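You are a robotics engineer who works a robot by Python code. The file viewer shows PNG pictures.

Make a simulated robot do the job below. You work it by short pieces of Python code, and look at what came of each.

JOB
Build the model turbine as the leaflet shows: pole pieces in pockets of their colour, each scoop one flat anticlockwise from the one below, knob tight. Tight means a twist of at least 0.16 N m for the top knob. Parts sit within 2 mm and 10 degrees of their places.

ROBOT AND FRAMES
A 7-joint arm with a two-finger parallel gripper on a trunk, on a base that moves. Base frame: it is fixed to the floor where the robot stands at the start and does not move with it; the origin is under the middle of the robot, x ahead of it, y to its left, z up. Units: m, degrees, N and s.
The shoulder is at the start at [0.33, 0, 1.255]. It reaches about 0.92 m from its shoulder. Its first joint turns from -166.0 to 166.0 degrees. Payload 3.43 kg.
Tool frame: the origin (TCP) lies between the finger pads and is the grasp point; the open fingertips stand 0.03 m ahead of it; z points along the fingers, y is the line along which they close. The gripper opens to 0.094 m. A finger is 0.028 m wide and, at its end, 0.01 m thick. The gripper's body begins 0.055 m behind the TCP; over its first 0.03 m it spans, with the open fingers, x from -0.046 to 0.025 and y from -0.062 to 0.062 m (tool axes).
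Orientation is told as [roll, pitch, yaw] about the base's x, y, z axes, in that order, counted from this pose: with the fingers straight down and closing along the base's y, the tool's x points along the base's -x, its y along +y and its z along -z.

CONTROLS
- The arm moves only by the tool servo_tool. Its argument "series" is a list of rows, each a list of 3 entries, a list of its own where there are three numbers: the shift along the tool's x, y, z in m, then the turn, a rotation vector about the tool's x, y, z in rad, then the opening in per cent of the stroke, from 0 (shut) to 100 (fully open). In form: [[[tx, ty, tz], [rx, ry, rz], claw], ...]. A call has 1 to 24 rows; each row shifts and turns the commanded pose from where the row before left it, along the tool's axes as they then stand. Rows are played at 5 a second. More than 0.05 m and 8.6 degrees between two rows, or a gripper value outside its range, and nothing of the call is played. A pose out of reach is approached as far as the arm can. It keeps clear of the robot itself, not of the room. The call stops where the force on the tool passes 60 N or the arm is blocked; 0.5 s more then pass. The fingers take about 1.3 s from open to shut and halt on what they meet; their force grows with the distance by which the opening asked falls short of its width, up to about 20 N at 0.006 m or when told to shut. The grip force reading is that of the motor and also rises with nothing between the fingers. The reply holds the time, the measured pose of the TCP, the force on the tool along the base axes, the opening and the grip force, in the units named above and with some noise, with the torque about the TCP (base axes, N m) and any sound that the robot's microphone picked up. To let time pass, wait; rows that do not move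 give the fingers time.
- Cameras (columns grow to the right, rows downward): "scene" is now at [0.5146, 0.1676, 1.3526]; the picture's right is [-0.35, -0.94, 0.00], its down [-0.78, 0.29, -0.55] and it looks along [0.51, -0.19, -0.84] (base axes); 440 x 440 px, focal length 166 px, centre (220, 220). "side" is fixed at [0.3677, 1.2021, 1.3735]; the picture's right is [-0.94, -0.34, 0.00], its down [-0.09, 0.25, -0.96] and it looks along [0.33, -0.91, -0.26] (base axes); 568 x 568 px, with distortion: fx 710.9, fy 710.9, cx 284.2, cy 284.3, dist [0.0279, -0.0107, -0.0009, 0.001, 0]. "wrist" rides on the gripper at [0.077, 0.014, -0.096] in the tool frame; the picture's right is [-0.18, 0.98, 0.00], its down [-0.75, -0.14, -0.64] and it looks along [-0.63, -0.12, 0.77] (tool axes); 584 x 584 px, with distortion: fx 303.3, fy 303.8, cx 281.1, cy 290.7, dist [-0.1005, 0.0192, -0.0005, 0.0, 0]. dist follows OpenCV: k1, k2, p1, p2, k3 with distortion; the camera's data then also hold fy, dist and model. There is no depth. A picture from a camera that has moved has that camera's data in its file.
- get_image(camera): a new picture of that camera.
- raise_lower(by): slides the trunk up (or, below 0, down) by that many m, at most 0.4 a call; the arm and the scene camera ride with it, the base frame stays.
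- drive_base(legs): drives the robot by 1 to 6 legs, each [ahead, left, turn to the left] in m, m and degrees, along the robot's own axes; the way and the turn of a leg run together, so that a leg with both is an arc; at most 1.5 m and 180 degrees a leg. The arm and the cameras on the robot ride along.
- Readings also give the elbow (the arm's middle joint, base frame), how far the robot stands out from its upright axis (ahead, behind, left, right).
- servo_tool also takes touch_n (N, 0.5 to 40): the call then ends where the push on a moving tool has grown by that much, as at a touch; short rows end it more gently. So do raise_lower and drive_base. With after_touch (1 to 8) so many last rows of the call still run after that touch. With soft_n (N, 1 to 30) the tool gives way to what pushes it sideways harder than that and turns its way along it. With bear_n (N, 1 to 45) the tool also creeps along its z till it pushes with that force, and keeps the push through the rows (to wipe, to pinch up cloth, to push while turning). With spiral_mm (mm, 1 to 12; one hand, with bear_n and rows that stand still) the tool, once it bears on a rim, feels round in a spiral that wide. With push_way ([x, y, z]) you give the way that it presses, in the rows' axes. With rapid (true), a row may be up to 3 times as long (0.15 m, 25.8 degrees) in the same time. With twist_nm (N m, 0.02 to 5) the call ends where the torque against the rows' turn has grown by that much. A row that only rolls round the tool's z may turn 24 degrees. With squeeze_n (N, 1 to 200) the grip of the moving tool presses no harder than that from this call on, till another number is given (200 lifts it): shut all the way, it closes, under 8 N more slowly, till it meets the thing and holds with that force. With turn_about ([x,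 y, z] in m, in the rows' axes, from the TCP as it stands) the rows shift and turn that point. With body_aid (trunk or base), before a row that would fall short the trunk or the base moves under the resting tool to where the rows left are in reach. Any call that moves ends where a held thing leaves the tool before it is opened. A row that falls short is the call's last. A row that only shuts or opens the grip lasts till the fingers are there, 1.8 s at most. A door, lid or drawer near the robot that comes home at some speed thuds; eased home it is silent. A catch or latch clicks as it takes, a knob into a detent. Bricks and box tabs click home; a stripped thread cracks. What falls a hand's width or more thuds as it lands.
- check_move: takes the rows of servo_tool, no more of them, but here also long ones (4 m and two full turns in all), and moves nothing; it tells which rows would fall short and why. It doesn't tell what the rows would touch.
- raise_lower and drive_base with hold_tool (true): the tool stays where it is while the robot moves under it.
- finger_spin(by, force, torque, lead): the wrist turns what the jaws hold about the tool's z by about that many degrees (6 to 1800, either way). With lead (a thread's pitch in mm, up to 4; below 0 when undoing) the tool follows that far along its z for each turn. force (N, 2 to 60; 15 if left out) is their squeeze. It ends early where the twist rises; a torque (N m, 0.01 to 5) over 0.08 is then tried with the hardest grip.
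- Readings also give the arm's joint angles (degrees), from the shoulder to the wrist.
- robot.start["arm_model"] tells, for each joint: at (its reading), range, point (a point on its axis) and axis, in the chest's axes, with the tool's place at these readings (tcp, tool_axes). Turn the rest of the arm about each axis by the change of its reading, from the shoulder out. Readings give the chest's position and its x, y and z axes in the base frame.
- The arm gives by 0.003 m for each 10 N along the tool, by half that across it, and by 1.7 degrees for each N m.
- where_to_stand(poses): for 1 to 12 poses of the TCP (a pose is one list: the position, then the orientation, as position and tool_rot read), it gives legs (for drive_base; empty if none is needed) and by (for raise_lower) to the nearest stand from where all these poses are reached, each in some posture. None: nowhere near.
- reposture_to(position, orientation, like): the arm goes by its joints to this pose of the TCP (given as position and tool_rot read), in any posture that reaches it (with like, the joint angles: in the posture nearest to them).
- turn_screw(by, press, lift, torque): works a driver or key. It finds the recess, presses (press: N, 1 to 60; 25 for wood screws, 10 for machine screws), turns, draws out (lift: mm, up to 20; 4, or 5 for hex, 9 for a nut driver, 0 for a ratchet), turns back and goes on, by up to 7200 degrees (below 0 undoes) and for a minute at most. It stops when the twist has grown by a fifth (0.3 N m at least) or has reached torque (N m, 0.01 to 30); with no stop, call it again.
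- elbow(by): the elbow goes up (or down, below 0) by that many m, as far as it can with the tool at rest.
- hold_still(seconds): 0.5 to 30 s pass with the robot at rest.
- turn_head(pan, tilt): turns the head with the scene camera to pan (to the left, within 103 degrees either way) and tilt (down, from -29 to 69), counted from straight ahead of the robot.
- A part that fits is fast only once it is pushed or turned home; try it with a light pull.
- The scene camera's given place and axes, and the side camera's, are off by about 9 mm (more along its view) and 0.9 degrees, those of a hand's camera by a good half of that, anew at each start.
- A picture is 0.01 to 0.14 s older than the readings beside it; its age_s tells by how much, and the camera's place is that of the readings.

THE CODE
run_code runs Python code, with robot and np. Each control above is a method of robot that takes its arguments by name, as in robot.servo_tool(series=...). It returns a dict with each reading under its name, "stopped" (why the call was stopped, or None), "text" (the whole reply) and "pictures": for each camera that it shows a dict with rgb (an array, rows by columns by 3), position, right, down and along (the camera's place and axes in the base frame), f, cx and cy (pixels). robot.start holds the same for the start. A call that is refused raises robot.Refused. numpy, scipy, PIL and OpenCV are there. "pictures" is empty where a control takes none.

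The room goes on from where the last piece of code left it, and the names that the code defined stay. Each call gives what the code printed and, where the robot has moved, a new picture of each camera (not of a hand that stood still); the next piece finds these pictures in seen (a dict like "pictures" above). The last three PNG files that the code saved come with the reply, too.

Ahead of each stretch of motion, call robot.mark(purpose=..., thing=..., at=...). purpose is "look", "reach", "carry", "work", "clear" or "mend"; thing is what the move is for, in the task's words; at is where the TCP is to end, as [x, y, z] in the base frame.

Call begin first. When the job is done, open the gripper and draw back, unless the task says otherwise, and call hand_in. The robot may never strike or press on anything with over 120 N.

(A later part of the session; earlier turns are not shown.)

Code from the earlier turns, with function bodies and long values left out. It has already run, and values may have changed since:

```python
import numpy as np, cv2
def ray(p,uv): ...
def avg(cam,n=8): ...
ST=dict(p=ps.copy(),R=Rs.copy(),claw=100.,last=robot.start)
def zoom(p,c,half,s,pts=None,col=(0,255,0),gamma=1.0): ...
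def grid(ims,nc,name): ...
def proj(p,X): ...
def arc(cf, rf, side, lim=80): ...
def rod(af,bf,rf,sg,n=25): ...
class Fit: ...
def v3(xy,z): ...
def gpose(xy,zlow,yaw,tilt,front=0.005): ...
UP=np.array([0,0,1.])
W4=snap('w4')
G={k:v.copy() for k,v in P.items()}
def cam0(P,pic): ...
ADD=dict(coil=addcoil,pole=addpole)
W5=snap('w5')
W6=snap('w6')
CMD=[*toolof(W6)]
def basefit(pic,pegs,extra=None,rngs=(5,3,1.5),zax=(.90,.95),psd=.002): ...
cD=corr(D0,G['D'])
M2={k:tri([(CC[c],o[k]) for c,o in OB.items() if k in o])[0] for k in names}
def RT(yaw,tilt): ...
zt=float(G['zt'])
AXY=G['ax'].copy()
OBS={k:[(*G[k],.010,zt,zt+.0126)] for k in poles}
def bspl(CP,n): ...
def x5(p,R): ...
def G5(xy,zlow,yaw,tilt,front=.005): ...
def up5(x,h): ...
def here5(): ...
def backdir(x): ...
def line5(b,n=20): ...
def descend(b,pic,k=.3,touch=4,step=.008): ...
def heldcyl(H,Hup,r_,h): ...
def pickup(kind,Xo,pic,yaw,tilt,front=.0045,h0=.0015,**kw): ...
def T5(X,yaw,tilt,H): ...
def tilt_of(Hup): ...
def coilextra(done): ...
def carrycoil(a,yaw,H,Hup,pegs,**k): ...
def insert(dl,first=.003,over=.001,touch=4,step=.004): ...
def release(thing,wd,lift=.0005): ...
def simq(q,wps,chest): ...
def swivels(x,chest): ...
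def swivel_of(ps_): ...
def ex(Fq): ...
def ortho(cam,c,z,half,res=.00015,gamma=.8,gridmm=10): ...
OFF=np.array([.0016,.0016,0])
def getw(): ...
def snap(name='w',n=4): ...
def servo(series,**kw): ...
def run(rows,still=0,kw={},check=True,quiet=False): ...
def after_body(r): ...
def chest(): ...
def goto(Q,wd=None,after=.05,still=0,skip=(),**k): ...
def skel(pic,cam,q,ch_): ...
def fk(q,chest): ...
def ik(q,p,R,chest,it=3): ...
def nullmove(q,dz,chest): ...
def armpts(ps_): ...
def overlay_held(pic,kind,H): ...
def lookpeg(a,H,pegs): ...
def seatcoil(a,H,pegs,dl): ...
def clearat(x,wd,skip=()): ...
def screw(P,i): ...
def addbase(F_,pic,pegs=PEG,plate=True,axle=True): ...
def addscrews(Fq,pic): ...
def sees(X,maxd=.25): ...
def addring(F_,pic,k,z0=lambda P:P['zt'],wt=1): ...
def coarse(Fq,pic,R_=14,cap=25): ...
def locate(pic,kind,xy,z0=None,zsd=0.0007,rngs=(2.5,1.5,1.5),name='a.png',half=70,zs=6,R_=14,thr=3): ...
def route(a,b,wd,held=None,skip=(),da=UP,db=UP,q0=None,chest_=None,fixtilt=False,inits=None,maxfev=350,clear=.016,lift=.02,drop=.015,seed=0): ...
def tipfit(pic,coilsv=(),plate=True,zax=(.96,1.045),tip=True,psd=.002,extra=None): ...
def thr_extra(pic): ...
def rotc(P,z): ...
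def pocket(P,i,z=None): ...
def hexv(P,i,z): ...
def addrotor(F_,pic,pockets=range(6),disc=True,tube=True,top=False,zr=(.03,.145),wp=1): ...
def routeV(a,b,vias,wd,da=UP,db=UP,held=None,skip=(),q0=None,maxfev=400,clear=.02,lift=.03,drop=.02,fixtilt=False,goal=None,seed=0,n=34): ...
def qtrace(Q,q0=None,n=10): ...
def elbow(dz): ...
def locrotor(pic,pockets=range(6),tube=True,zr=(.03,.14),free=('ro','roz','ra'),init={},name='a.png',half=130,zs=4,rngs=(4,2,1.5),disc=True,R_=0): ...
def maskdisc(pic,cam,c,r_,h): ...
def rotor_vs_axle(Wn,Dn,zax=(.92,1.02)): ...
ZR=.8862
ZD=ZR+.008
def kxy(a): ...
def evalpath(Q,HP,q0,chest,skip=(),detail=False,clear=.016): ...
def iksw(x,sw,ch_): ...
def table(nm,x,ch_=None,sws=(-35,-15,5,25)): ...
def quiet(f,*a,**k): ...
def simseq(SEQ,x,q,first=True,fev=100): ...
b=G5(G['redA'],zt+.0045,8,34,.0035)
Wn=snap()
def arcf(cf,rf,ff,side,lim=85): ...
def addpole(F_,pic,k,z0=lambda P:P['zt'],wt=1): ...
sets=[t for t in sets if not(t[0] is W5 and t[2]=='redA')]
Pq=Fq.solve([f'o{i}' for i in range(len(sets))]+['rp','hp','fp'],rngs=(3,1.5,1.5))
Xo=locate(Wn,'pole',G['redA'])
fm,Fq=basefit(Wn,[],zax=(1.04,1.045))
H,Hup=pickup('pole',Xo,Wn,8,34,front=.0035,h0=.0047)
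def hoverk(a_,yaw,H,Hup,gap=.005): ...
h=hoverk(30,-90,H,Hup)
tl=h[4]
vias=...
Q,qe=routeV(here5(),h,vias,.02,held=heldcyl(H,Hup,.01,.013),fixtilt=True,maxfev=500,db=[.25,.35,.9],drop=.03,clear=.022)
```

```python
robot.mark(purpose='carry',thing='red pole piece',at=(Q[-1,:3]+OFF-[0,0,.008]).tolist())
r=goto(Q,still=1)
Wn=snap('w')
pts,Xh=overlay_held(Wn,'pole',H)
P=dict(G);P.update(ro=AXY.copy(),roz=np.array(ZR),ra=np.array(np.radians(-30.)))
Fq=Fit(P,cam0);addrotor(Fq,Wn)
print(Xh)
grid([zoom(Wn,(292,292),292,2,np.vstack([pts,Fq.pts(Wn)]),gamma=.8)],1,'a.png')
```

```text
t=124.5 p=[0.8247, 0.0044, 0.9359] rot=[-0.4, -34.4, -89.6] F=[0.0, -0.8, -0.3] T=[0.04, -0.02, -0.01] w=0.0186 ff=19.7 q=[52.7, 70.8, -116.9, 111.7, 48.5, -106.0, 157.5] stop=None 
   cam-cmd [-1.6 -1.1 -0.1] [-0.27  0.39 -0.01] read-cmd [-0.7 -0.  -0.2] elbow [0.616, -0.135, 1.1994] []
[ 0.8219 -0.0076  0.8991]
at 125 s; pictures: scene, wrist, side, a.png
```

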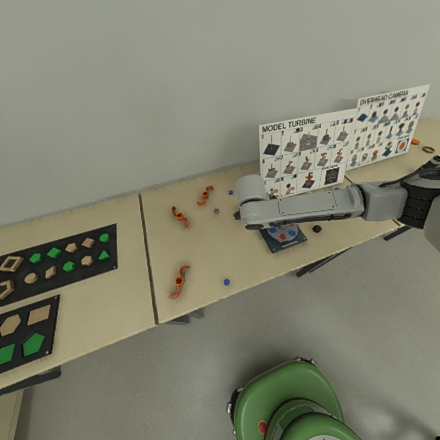

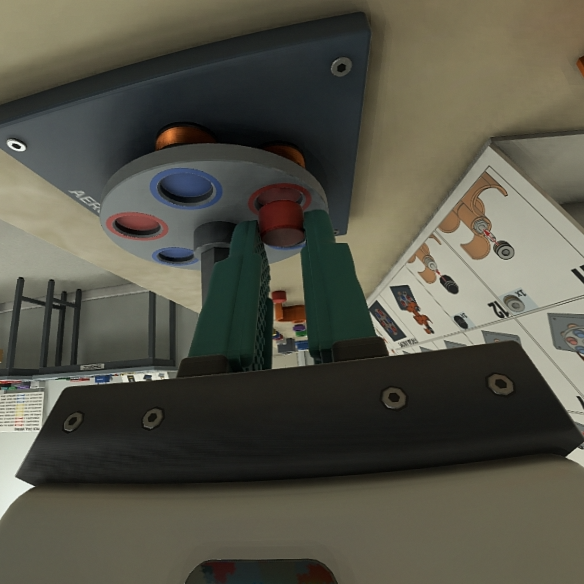

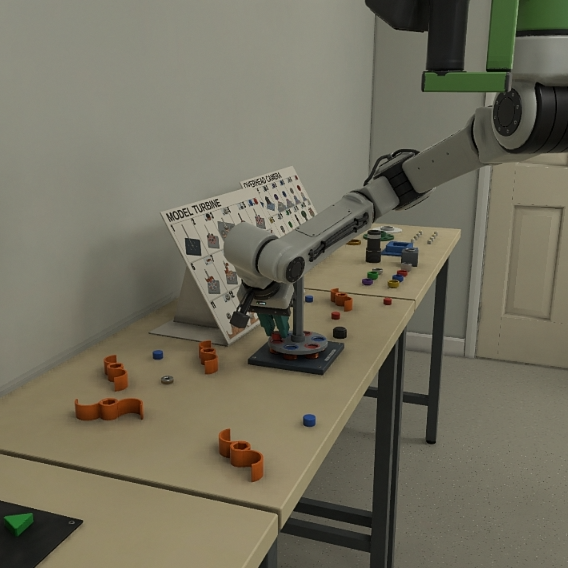

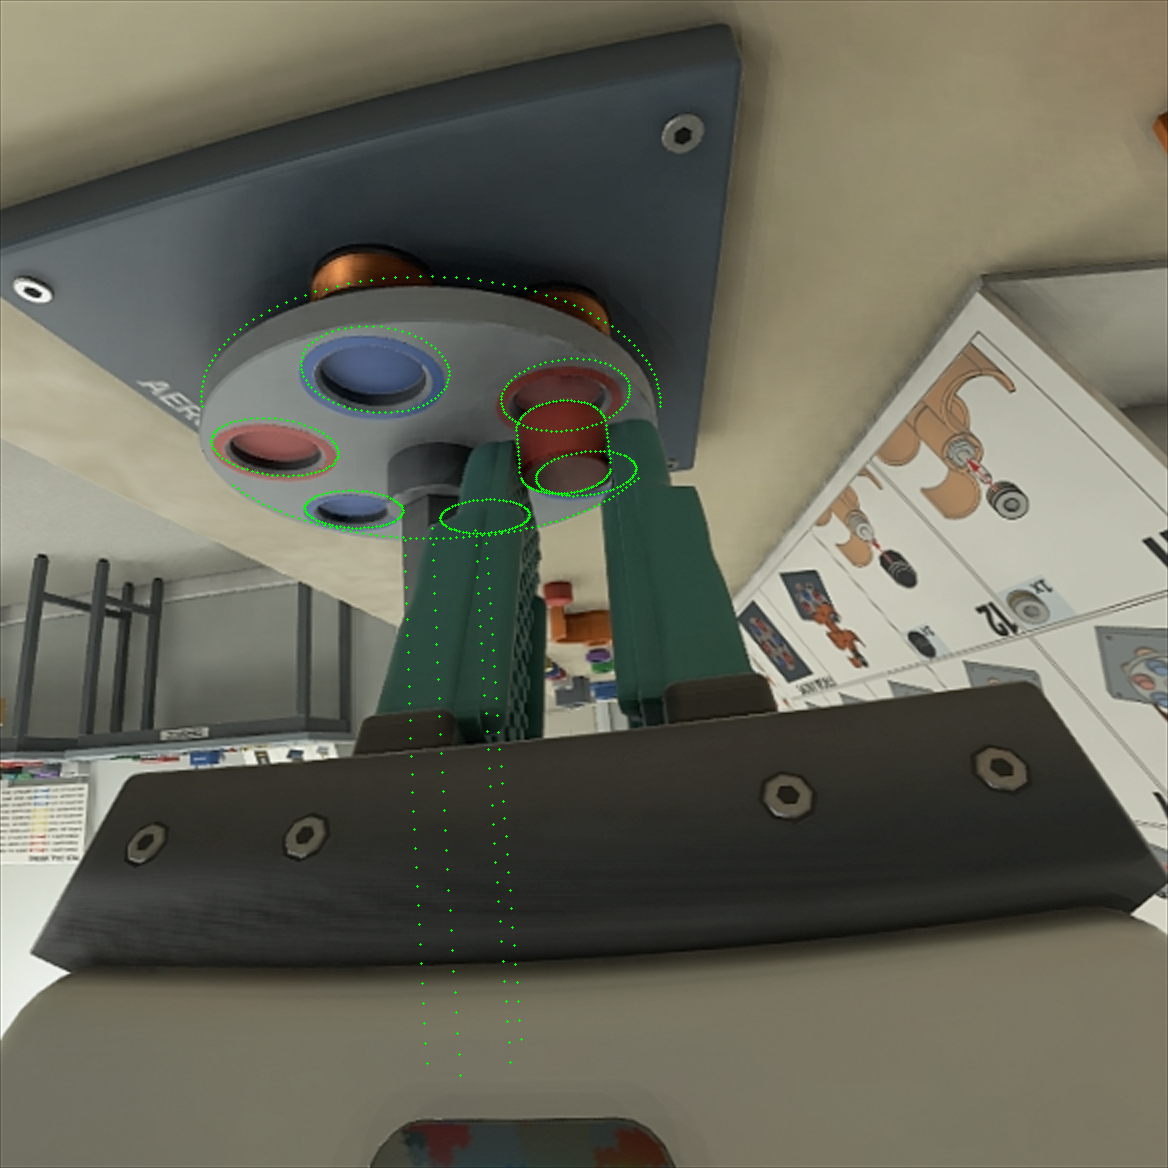

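```python
def rotfit(pic,ra0,pk,part=(),name='a.png',held=None,c=None,half=130,zs=4,R_=10,zsd=.003):
    P=dict(G);P.update(ro=AXY.copy(),roz=np.array(ZR),ra=np.array(np.radians(ra0)))
    Fq=Fit(P,cam0);addrotor(Fq,pic,pk,disc=False,tube=False)
    for i in part: Fq.add(pic,arc(lambda P,i=i:pocket(P,i),lambda P:P['rko'],'near',100),1,f'k{i}')
    Fq.add(pic,arc(lambda P:rotc(P,.0003),lambda P:P['rd'],'near',60),.5,'disc')
    cm=cam0(P,pic)
    if R_:
        sh=coarse(Fq,pic,R_);X=np.mean([pocket(P,i) for i in list(pk)+list(part)],0);Y=(X-cm['position'])@cm['_R'][:,2];v=ray(cm,proj(cm,X)+sh);d=cm['position']+v*Y/(v@cm['_R'][:,2])-X
        Fq.P['ro']=P['ro']+d[:2];Fq.P['roz']=P['roz']+d[2]
    Fq.extra=lambda P:np.atleast_1d((P['roz']-ZR)/zsd)
    P=Fq.solve(['ro','roz','ra'],rngs=(3,2,1.5),thr=3)
    print('rotor',np.round((v3(P['ro'],P['roz'])-v3(AXY,ZR))*1e3,1),'angle %.2f'%np.degrees(P['ra']),'rms %.2f n %d'%(Fq.rms,Fq.n))
    pts=Fq.pts(pic)
    if held is not None: pts=np.vstack([pts,held])
    if name: grid([zoom(pic,proj(cm,rotc(P,.01)) if c is None else c,half,zs,pts,gamma=.8)],1,name)
    return P
P=rotfit(Wn,-30,[2,3,4],[1],held=pts)
Xl=locate(Wn,'pole',Xh,z0=Xh[2],zsd=.003,R_=0,name='b.png')
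print('pocket',pocket(P,1),'dl',(pocket(P,1)-Xh)*1e3,(pocket(P,1)-Xl)*1e3)
```

```text
rotor [-1.6 -2.2  0. ] angle -29.94 rms 0.17 n 350
pole at [ 0.822  -0.0066  0.8996] shift mm [0.2 1.1 0.5] rms 0.33 n 79
pocket [ 0.822  -0.0085  0.8941] dl [ 0.1557 -0.841  -5.0625] [-0.0132 -1.9034 -5.5425]
at 125 s; pictures: a.png, b.png
```

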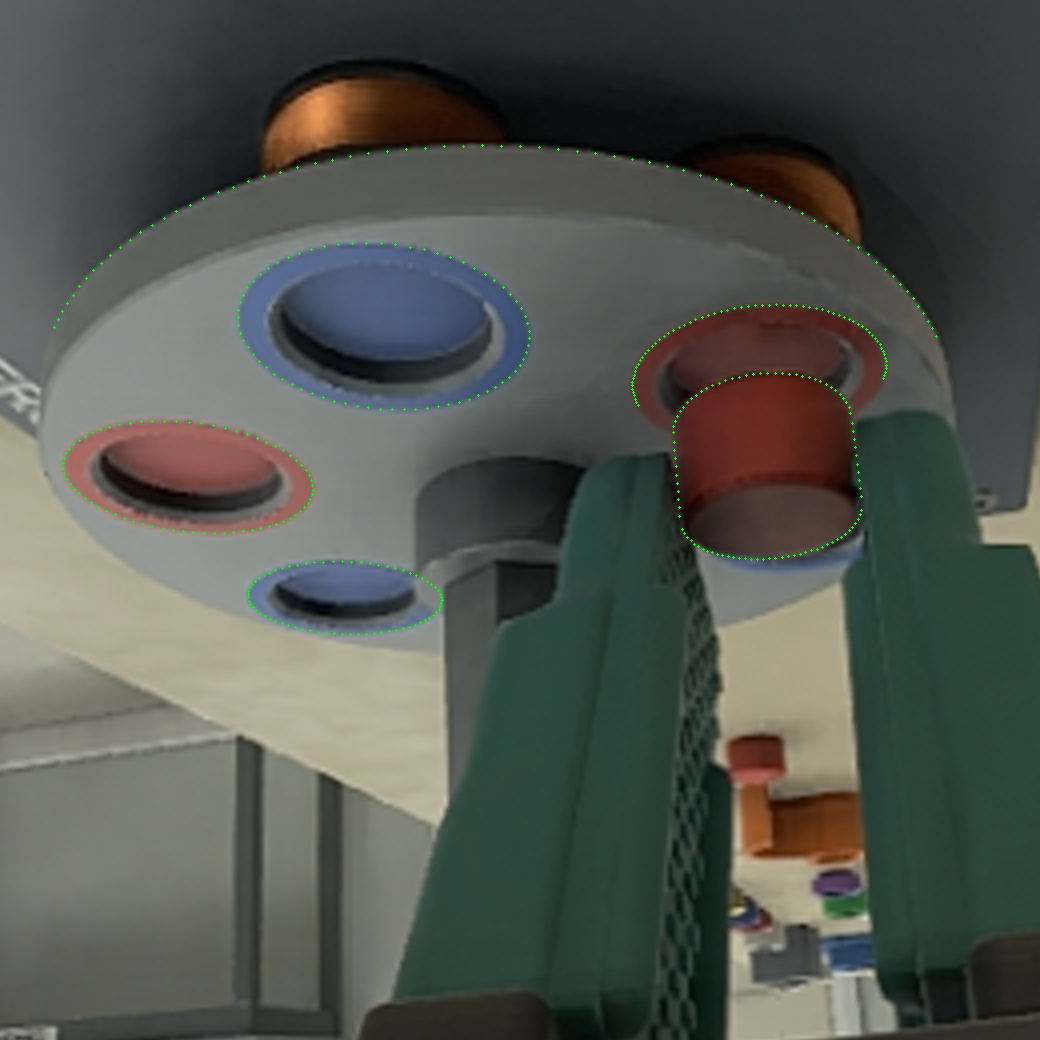

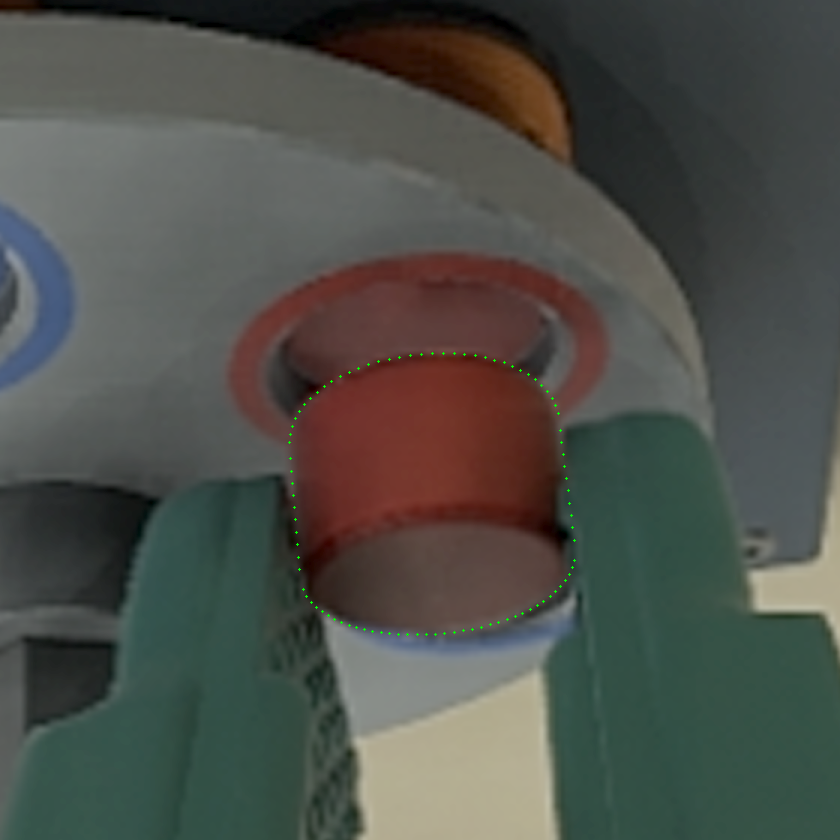

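```python
dl=pocket(P,1)-Xh;dl[1]-=.0002;dl[2]-=.0035
robot.mark(purpose='carry',thing='red pole piece',at=(CMD[0]+dl+OFF).tolist())
z0=CMD[0][2]
r=insert(dl,first=.003,over=.0015,touch=5,step=.0035);print(r['text']);print('sank',(z0-CMD[0][2])*1e3)
Wn=snap('w');pts,Xh=overlay_held(Wn,'pole',H);P=rotfit(Wn,-30,[2,3,4],[1],held=pts);print((Xh-pocket(P,1))*1e3)
```

```text
t=125.9 p=[0.8245, 0.0013, 0.9277] rot=[-0.5, -34.4, -89.6] F=[-0.1, -1.4, 1.6] T=[-0.04, 0.05, -0.02] w=0.0186 ff=20.1 q=[52.7, 70.2, -117.5, 110.5, 47.7, -105.2, 157.0] stop=stopped in row 3: the force on the tool changed by as much as was asked; the commanded pose now lies on the row's line, as far along as the tool got 
   cam-cmd [-0.1 -1.3  0.9] [-0.28  0.39  0.09] read-cmd [-1.1 -2.1 -0.9] elbow [0.6151, -0.1344, 1.1938] []
t: 125.9
position: [0.8245, 0.0013, 0.9277]
tool_rot: [-0.5, -34.4, -89.6]
force: [-0.1, -1.4, 1.6]
ft_torque: [-0.04, 0.05, -0.02]
width: 0.0186
finger_force: 20.1
joint angles: [52.7, 70.2, -117.5, 110.5, 47.7, -105.2, 157.0]
elbow: [0.6151, -0.1344, 1.1938]
joints allow a turn about the tool's z of: [20.0, -340.0]
trunk travel left (down, up): [-0.533, 0.077]
robot x, y, heading: [0.0514, 0.1195, -0.2]
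stands out: [0.823, 0.45, 0.327, 0.325]
chest position: [0.3811, 0.1199, 1.3384]
chest axes: [[1.0, -0.0011, -0.0001], [0.0011, 1.0, 0.0], [0.0001, 0.0, 1.0]]
head pan, tilt: [-20.6, 56.6]
stopped in row 3: the force on the tool changed by as much as was asked; the commanded pose now lies on the row's line, as far along as the tool got
sank 7.56839732255099
rotor [-0.9 -0.9  1.3] angle -30.26 rms 0.23 n 340
[ 0.58   -1.4564 -2.7397]
at 126 s; pictures: scene, wrist, side, a.png
```

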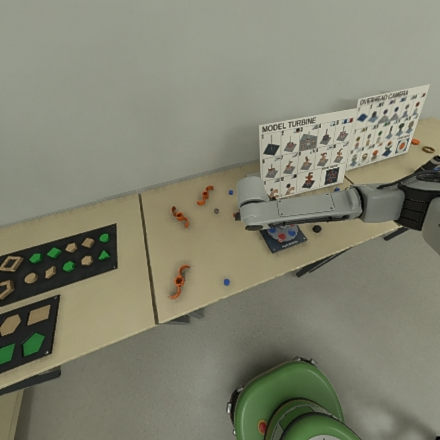

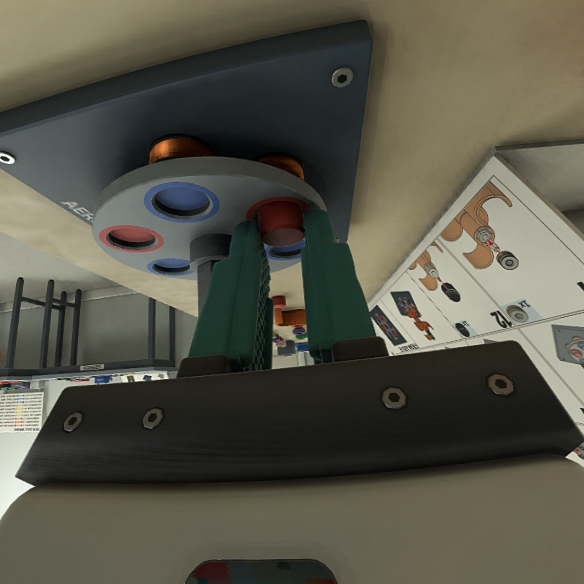

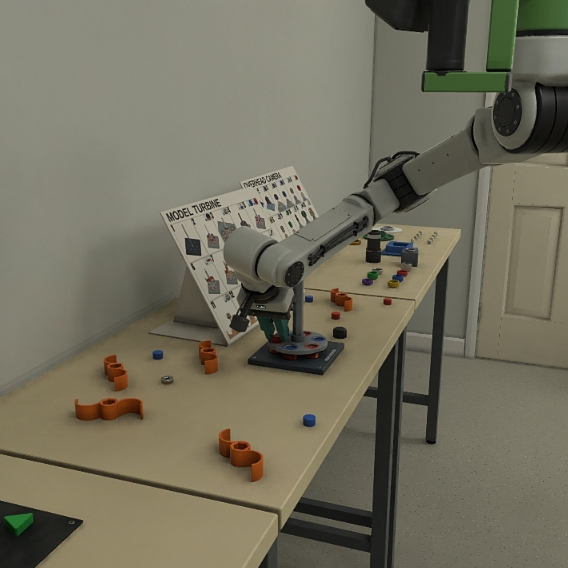

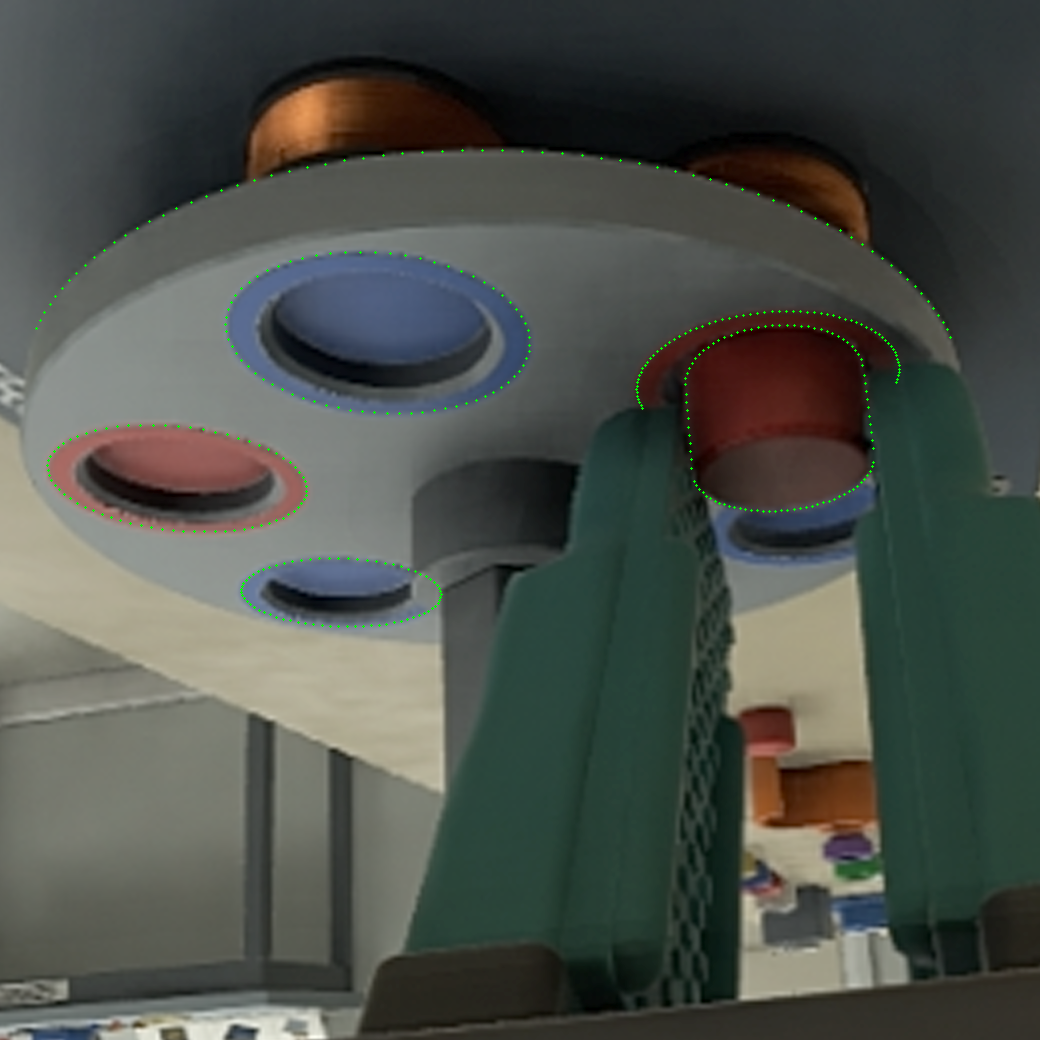

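```python
P2=dict(P);P2.update(r1=np.array(.0114),r2=np.array(.0104),z2=np.array(.001),z3=np.array(.004))
Fq=Fit(P2,cam0)
for i in(2,3):
    Fq.add(Wn,arc(lambda P,i=i:pocket(P,i),lambda P:P['r1'],'all'),1,'a')
    Fq.add(Wn,arc(lambda P,i=i:pocket(P,i)-P['z2']*UP,lambda P:P['r2'],'far',75),1,'b')
    Fq.add(Wn,arc(lambda P,i=i:pocket(P,i)-P['z3']*UP,lambda P:P['r2'],'far',55),1,'c')
P3=Fq.solve(['r1','r2','z2','z3'],rngs=(2,1.5,1),thr=3);print({k:float(P3[k])*1e3 for k in ['r1','r2','z2','z3']},Fq.rms)
cm=cam0(P,Wn)
grid([zoom(Wn,proj(cm,pocket(P,2)),45,11,Fq.pts(Wn),gamma=.7)],1,'a.png')
grid([zoom(Wn,proj(cm,pocket(P,1)),45,11,gamma=.5)],1,'b.png')
Xl=locate(Wn,'pole',Xh,z0=Xh[2],zsd=.003,R_=0,name=None);print((Xl-pocket(P,1))*1e3)
```

```text
{'r1': 11.583061249348429, 'r2': 10.493880809487683, 'z2': 0.8724955984645878, 'z3': 3.748404594022895} 0.18433002100429874
pole at [ 0.8232 -0.0095  0.8921] shift mm [-0.3 -0.6 -0.4] rms 0.39 n 81
[ 0.2738 -2.0928 -3.1608]
at 126 s; pictures: a.png, b.png
```

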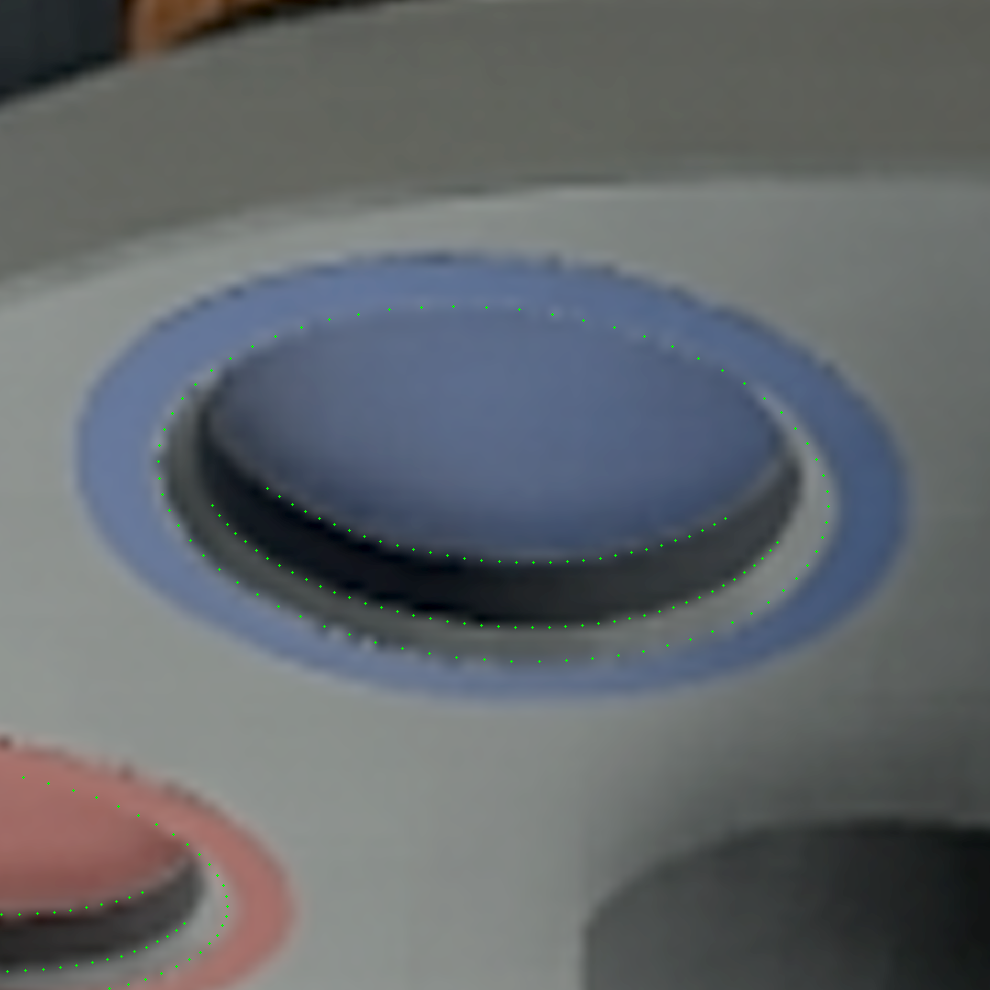

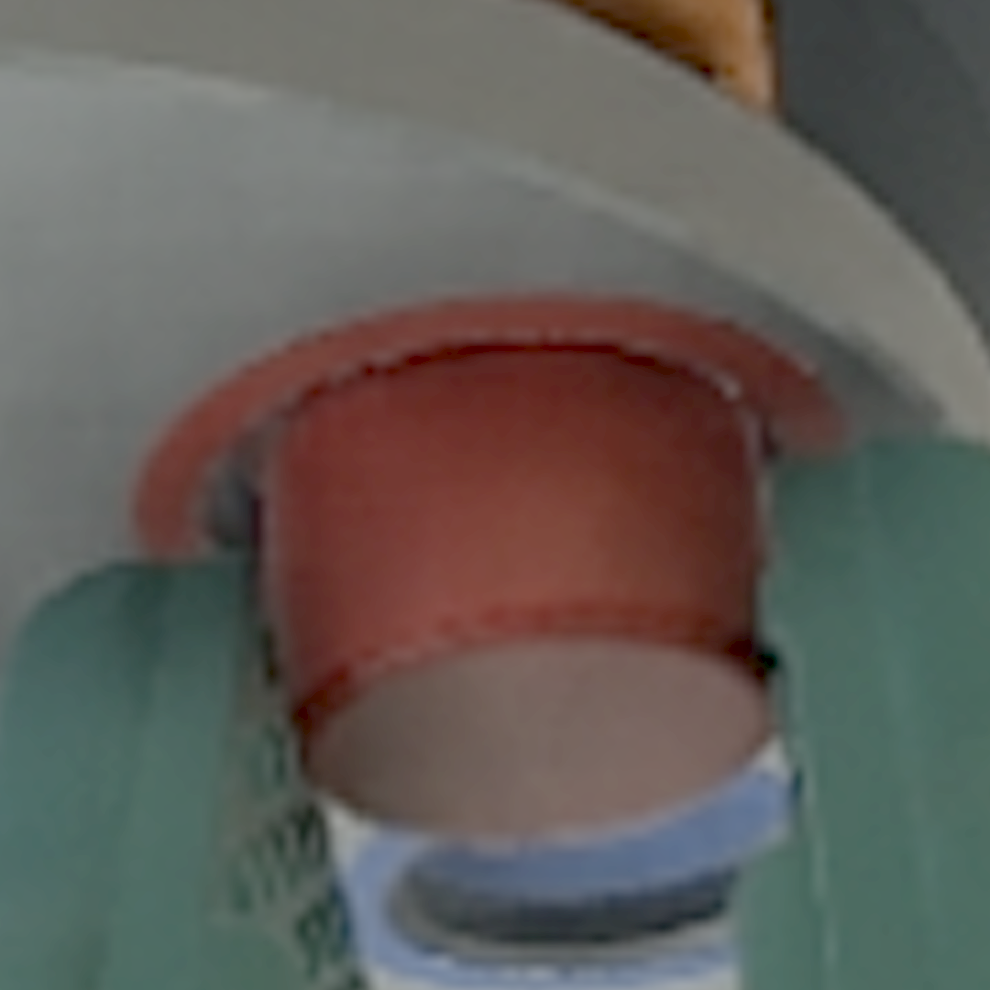

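```python
robot.mark(purpose='work',thing='red pole piece',at=(CMD[0]+OFF-[0,0,.002]).tolist())
z0=CMD[0][2]
def down(d,n,**kw): return run([[(CMD[1].T@np.array([0,0,-d/n])).tolist(),[0,0,0],ST['claw']]]*n,kw=kw,check=False)
r=down(.004,4,touch_n=7);print('sank',(z0-CMD[0][2])*1e3)
Wn=snap('w');pts,Xh=overlay_held(Wn,'pole',H);P=rotfit(Wn,-30,[2,3,4],[1],held=pts);print((Xh-pocket(P,1))*1e3)
```

```text
t=127.5 p=[0.8247, 0.0027, 0.9276] rot=[-0.4, -34.4, -89.6] F=[-1.0, -0.7, 1.9] T=[0.01, 0.03, -0.01] w=0.0186 ff=20.1 q=[52.7, 69.9, -117.5, 110.4, 47.4, -105.3, 157.0] stop=stopped in row 4: the force on the tool changed by as much as was asked; the commanded pose now lies on the row's line, as far along as the tool got 
   cam-cmd [-0.8 -1.   0.1] [-0.23  0.28  0.09] read-cmd [-0.9 -0.7 -0.1] elbow [0.6145, -0.1325, 1.1933] []
sank 0.8590932605939683
rotor [-0.9 -1.5  0.9] angle -29.80 rms 0.21 n 336
[ 0.2392 -0.8065 -3.9554]
at 128 s; pictures: scene, wrist, side, a.png
```

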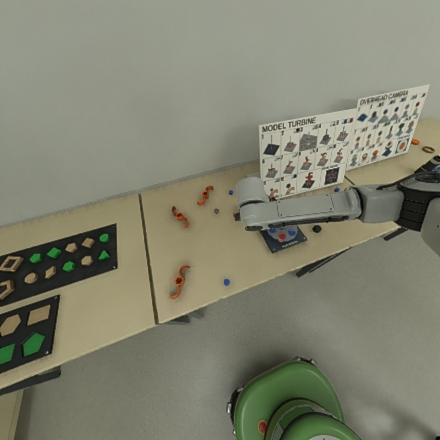

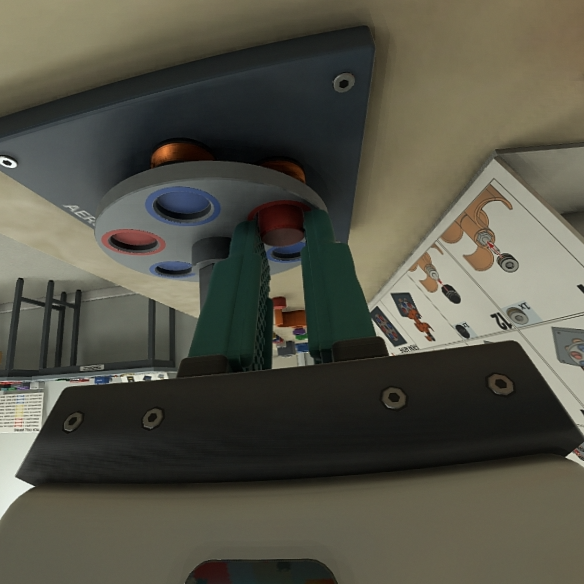

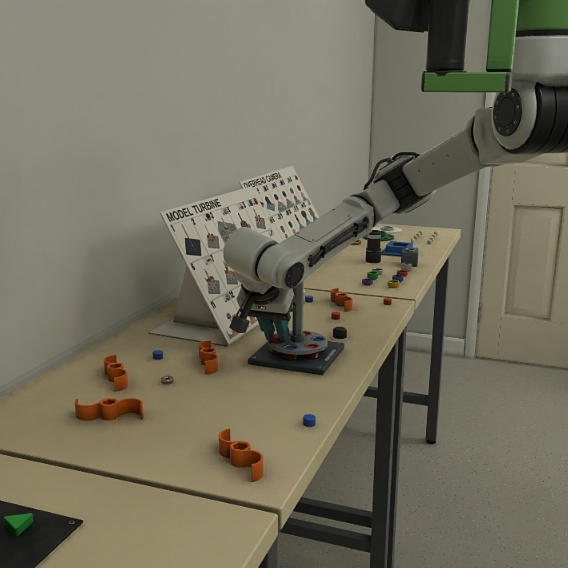

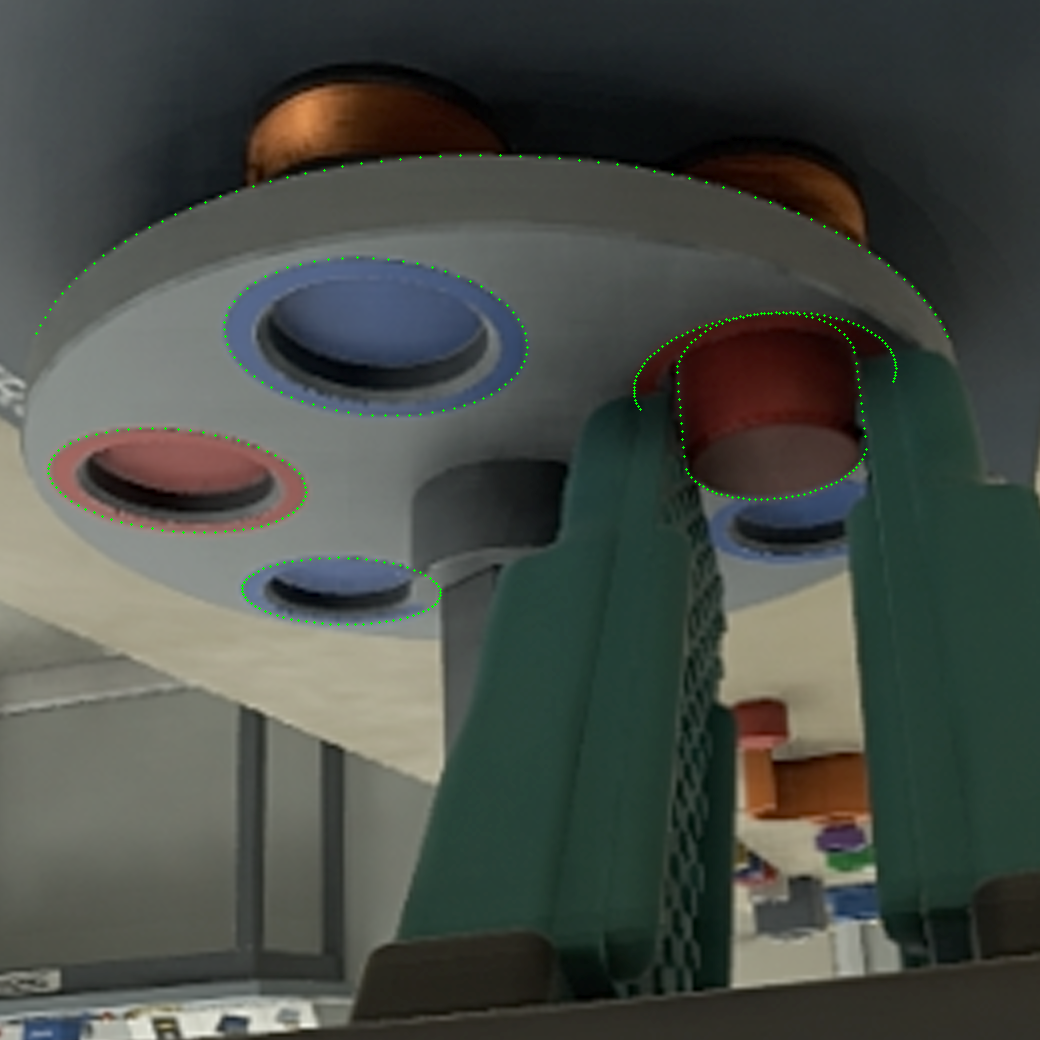

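```python
r=release('red pole piece',.0245,lift=0)
OBS['k30']=[(*kxy(30),.01,ZD,ZD+.0095)]
print(clearat(here5(),.0245))
for yw in(-75,-65,-55,-45,-30,-10):
    x=G5(G['blueB'],zt+.0047,yw,27,.0035);table(f'blueB {yw}',x);print('   ',clearat(x,.034,skip=('blueB',)))
H0=H.copy();Hup0=Hup.copy()
def nomH(tilt,front=.0035,h0=.0047):
    R=RT(0,tilt);p=gpose(np.zeros(2),h0,0,tilt,front)[0];return R.T@(-p),R.T@UP
Hn,Hu=nomH(27)
for yw in(-90,-75,-60,-45):
    x=hoverk(90,yw,Hn,Hu,-.004);table(f'k90 {yw}',x);print('   ',clearat(x,.025))
```

```text
t=128.4 p=[0.825, 0.0018, 0.9265] rot=[-0.4, -34.4, -89.6] F=[0.9, 0.3, 1.2] T=[-0.01, -0.02, -0.01] w=0.0248 ff=0.1 q=[52.8, 69.9, -117.5, 110.4, 47.3, -105.2, 156.9] stop=None 
   cam-cmd [-0.3 -1.5 -0.7] [-0.21  0.29  0.02] read-cmd [-0.6 -1.6 -1.2] elbow [0.6145, -0.1325, 1.1933] ['mean force: [0.39, 0.15, 1.3]']
{'axle': np.float64(8.2), 'disc': np.float64(0.8), 'tube': np.float64(1.5), 'k30': np.float64(2.0), 'low': np.float64(84.7)}
blueB -75 j6: 29 q5,6=35,-86 c76 | j6: 33 q5,6=49,-82 c79 | j3: 35 q5,6=62,-76 c99 | j3: 21 q5,6=75,-69 c128
    {'low': np.float64(58.9)}
blueB -65 j6: 30 q5,6=31,-85 c59 | j6: 35 q5,6=45,-80 c63 | j3: 34 q5,6=58,-74 c86 | j3: 20 q5,6=70,-65 c119
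    {'low': np.float64(58.9)}
blueB -55 j6: 32 q5,6=28,-83 c47 | j6: 37 q5,6=42,-78 c48 | j3: 33 q5,6=54,-71 c74 | j3: 19 q5,6=66,-62 c110
    {'low': np.float64(58.9)}
blueB -45 j6: 35 q5,6=27,-80 c35 | j6: 40 q5,6=39,-75 c36 | j3: 32 q5,6=51,-67 c65 | j3: 18 q5,6=61,-57 c99
    {'low': np.float64(58.9)}
blueB -30 j6: 40 q5,6=26,-75 c24 | j3: 45 q5,6=37,-69 c25 | j3: 31 q5,6=47,-60 c52 | j3: 16 q5,6=55,-51 c82
    {'low': np.float64(58.9)}
blueB -10 j6: 47 q5,6=30,-68 c16 | j3: 45 q5,6=39,-60 c15 | j3: 30 q5,6=46,-51 c37 | j3: 16 q5,6=52,-40 c61
    {'low': np.float64(58.9)}
k90 -90 j6: -3 q5,6=28,-118 c93 | j6:  6 q5,6=43,-109 c84 | j7:  7 q5,6=54,-96 c87 | j7: -2 q5,6=61,-81 c98
    {'axle': np.float64(19.2), 'disc': np.float64(0.7), 'tube': np.float64(10.3), 'k30': np.float64(3.4), 'low': np.float64(88.5)}
k90 -75 j6:  2 q5,6=21,-113 c107 | j6: 10 q5,6=35,-105 c98 | j7: 19 q5,6=45,-93 c96 | j7:  8 q5,6=52,-79 c102
    {'axle': np.float64(14.3), 'disc': np.float64(0.7), 'tube': np.float64(5.4), 'k30': np.float64(3.2), 'low': np.float64(88.5)}
k90 -60 j6:  8 q5,6=16,-107 c117 | j6: 15 q5,6=28,-100 c111 | j3: 18 q5,6=36,-89 c106 | j3:  9 q5,6=42,-76 c106
    {'axle': np.float64(10.1), 'disc': np.float64(0.7), 'tube': np.float64(1.8), 'k30': np.float64(5.7), 'low': np.float64(88.5)}
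k90 -45 j6: 15 q5,6=13,-100 c114 | j4: 20 q5,6=22,-93 c111 | j3: 16 q5,6=29,-83 c108 | j3:  6 q5,6=32,-72 c103
    {'axle': np.float64(5.6), 'disc': np.float64(0.7), 'tube': np.float64(-0.9), 'k30': np.float64(9.1), 'low': np.float64(88.5)}
at 128 s; pictures: scene, wrist, side
```

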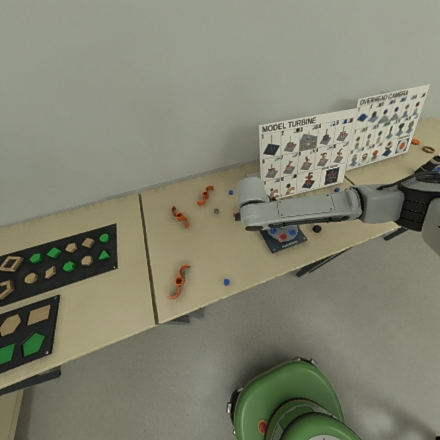

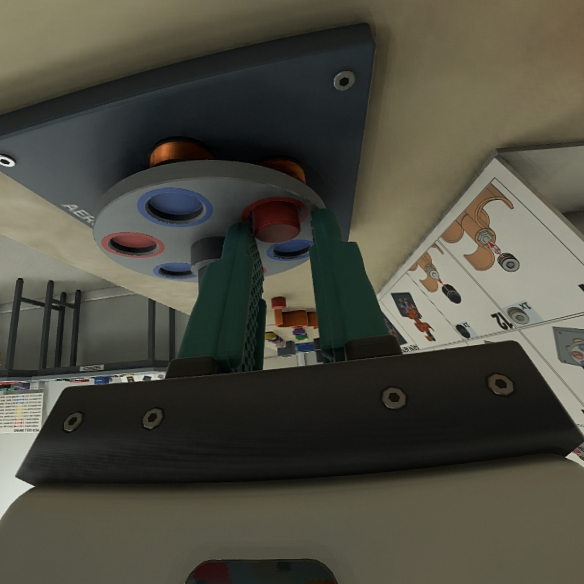

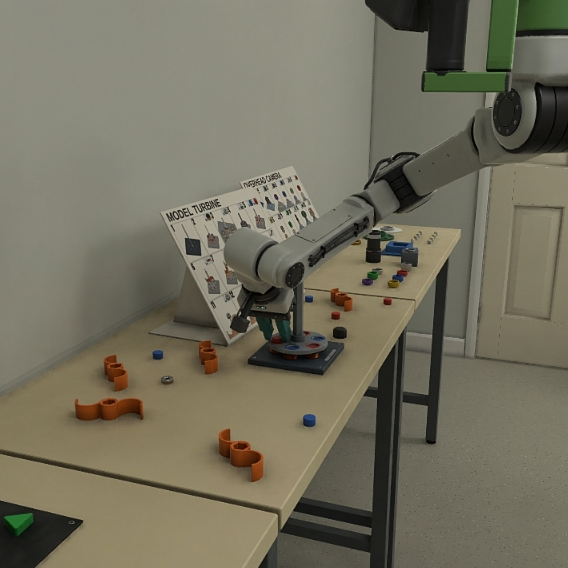

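```python
Hn,Hu=nomH(33)
for yw in(-80,-70,-60):
    x=hoverk(90,yw,Hn,Hu,-.004);table(f'k90 {yw}',x);print('   ',clearat(x,.025))
print('swivel',swivel_of(ST['last']['joint angles'],chest()) if True else '')
D=avg('side',3);D['name']='D'
def sidecheck(names,name='c.png'):
    D=avg('side',3);ims=[]
    cd=dict(cD);cd['rgb']=D['rgb']
    for k in names:
        xy=G[k] if k in G else M2[k];u=proj(cd,v3(xy,zt+.008));ims.append(zoom(cd,u,22,5,u))
    grid(ims,4,name)
sidecheck(['blueB','blueA','redB','redC','blueC','washA','knob'])
b=up5(G5(G['blueB'],zt+.0047,-68,33,.0035),.022)
Q,qe=route(here5(),b,.0245,skip=('blueB',),da=backdir(here5()),lift=.025)
```

```text
k90 -80 j6: -3 q5,6=18,-118 c109 | j6:  4 q5,6=34,-111 c95 | j7: 12 q5,6=46,-100 c93 | j7:  1 q5,6=54,-86 c103
    {'axle': np.float64(17.1), 'disc': np.float64(0.7), 'tube': np.float64(9.0), 'k30': np.float64(5.1), 'low': np.float64(85.3)}
k90 -70 j6:  1 q5,6=13,-114 c120 | j6:  7 q5,6=28,-108 c107 | j6: 18 q5,6=39,-97 c101 | j7:  7 q5,6=46,-84 c107
    {'axle': np.float64(14.5), 'disc': np.float64(0.7), 'tube': np.float64(6.8), 'k30': np.float64(6.4), 'low': np.float64(85.3)}
k90 -60 j6:  6 q5,6=9,-109 c131 | j6: 12 q5,6=22,-103 c118 | j3: 16 q5,6=32,-94 c110 | j3:  7 q5,6=38,-83 c110
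    {'axle': np.float64(11.5), 'disc': np.float64(0.7), 'tube': np.float64(4.7), 'k30': np.float64(8.5), 'low': np.float64(85.3)}
Traceback (most recent call last):
  File "code98", line 5, in <module>
    print('swivel',swivel_of(ST['last']['joint angles'],chest()) if True else '')
                   ~~~~~~~~~^^^^^^^^^^^^^^^^^^^^^^^^^^^^^^^^^^^^
TypeError: swivel_of() takes 1 positional argument but 2 were given
at 128 s; pictures: none, as the robot has not moved
```

```python
def sidecheck(names,name='c.png'):
    D=avg('side',3);ims=[]
    cd=dict(cD);cd['rgb']=D['rgb']
    for k in names:
        xy=G[k] if k in G else M2[k];u=proj(cd,v3(np.array(xy[:2]),zt+.008));ims.append(zoom(cd,u,22,5,u))
    grid(ims,4,name)
sidecheck(['blueB','blueA','redB','redC','blueC','washA','knob'])
b=up5(G5(G['blueB'],zt+.0047,-62,33,.0035),.022)
Q,qe=route(here5(),b,.0245,skip=('blueB',),da=backdir(here5()),lift=.025)
```

```text
cost 0.287 ctrl [[0.824, 0.017, 0.95, -90.0, 34.186], [0.882, 0.032, 0.934, -81.351, 34.132], [0.949, 0.057, 0.934, -73.863, 34.002], [1.035, 0.086, 0.935, -62.0, 33.0]]
 len 0.24 hand: all 1mm disc, mid 11mm k30, end 27mm table; arm 59mm axle; limit 9 (j6); ikerr 0.1; end q [  24.   73. -113.   68.   50.  -79.  122.] elbow [0.71 0.01 1.22]
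at 128 s; pictures: c.png
```

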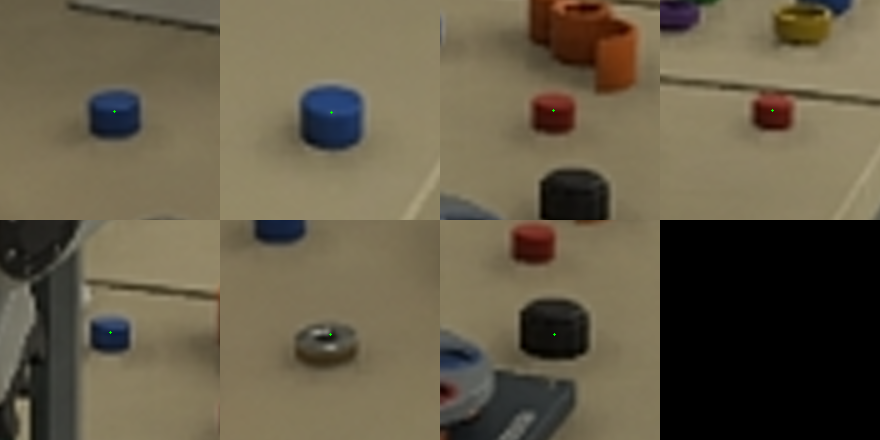

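```python
def trace(Q,wd,key,n=12,lim=.05):
    d=np.linalg.norm(Q[:,:3]-Q[0,:3],axis=1);I=np.where(d<lim)[0];I=I[np.linspace(0,len(I)-1,n).astype(int)]
    print(key,[(round(d[i]*1e3),float(clearat(Q[i],wd).get(key,99))) for i in I])
Q,qe=route(here5(),b,.0245,skip=('blueB',),da=backdir(here5())*.6+UP*.5,lift=.035,clear=.02)
trace(Q,.0245,'k30');trace(Q,.0245,'tube')
```

```text
cost 0.295 ctrl [[0.824, 0.014, 0.963, -90.0, 34.186], [0.901, 0.038, 0.934, -79.906, 33.374], [0.94, 0.049, 0.941, -74.232, 33.744], [1.035, 0.086, 0.935, -62.0, 33.0]]
 len 0.25 hand: all 1mm disc, mid 15mm k30, end 27mm table; arm 61mm axle; limit 8 (j6); ikerr 0.1; end q [  24.   73. -113.   68.   50.  -79.  122.] elbow [0.71 0.01 1.22]
k30 [(0, 2.0), (5, 1.7), (10, 2.4), (16, 6.1), (19, 8.6), (24, 11.7), (27, 13.4), (32, 15.5), (35, 16.4), (40, 17.8), (43, 19.1), (49, 99.0)]
tube [(0, 1.5), (5, 3.0), (10, 4.2), (16, 7.2), (19, 9.9), (24, 14.6), (27, 18.1), (32, 99.0), (35, 99.0), (40, 99.0), (43, 99.0), (49, 99.0)]
at 128 s; pictures: none, as the robot has not moved
```

```python
robot.mark(purpose='reach',thing='blue pole piece',at=(G5(G['blueB'],zt+.0047,-62,33,.0035)[:3]+OFF).tolist())
r=goto(Q,wd=.034,after=.05,still=1,skip=('blueB',))
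Wp=snap('w');Xo=locate(Wp,'pole',G['blueB'])
```

```text
opened clearance 19 mm k30
t=130.7 p=[1.0357, 0.0866, 0.9198] rot=[0.0, -33.1, -62.0] F=[0.1, 0.4, 0.2] T=[0.02, 0.01, 0.02] w=0.0337 ff=0.1 q=[23.6, 72.8, -112.4, 68.5, 49.9, -79.3, 122.7] stop=None 
   cam-cmd [-1.4  0.3  0.1] [-0.26  0.   -0.15] read-cmd [-0.4 -0.6 -0.3] elbow [0.7152, 0.0094, 1.2135] []
pole at [1.0377 0.0763 0.8597] shift mm [-0.6 -2.2 -0.9] rms 0.16 n 88
at 131 s; pictures: scene, wrist, side, a.png
```

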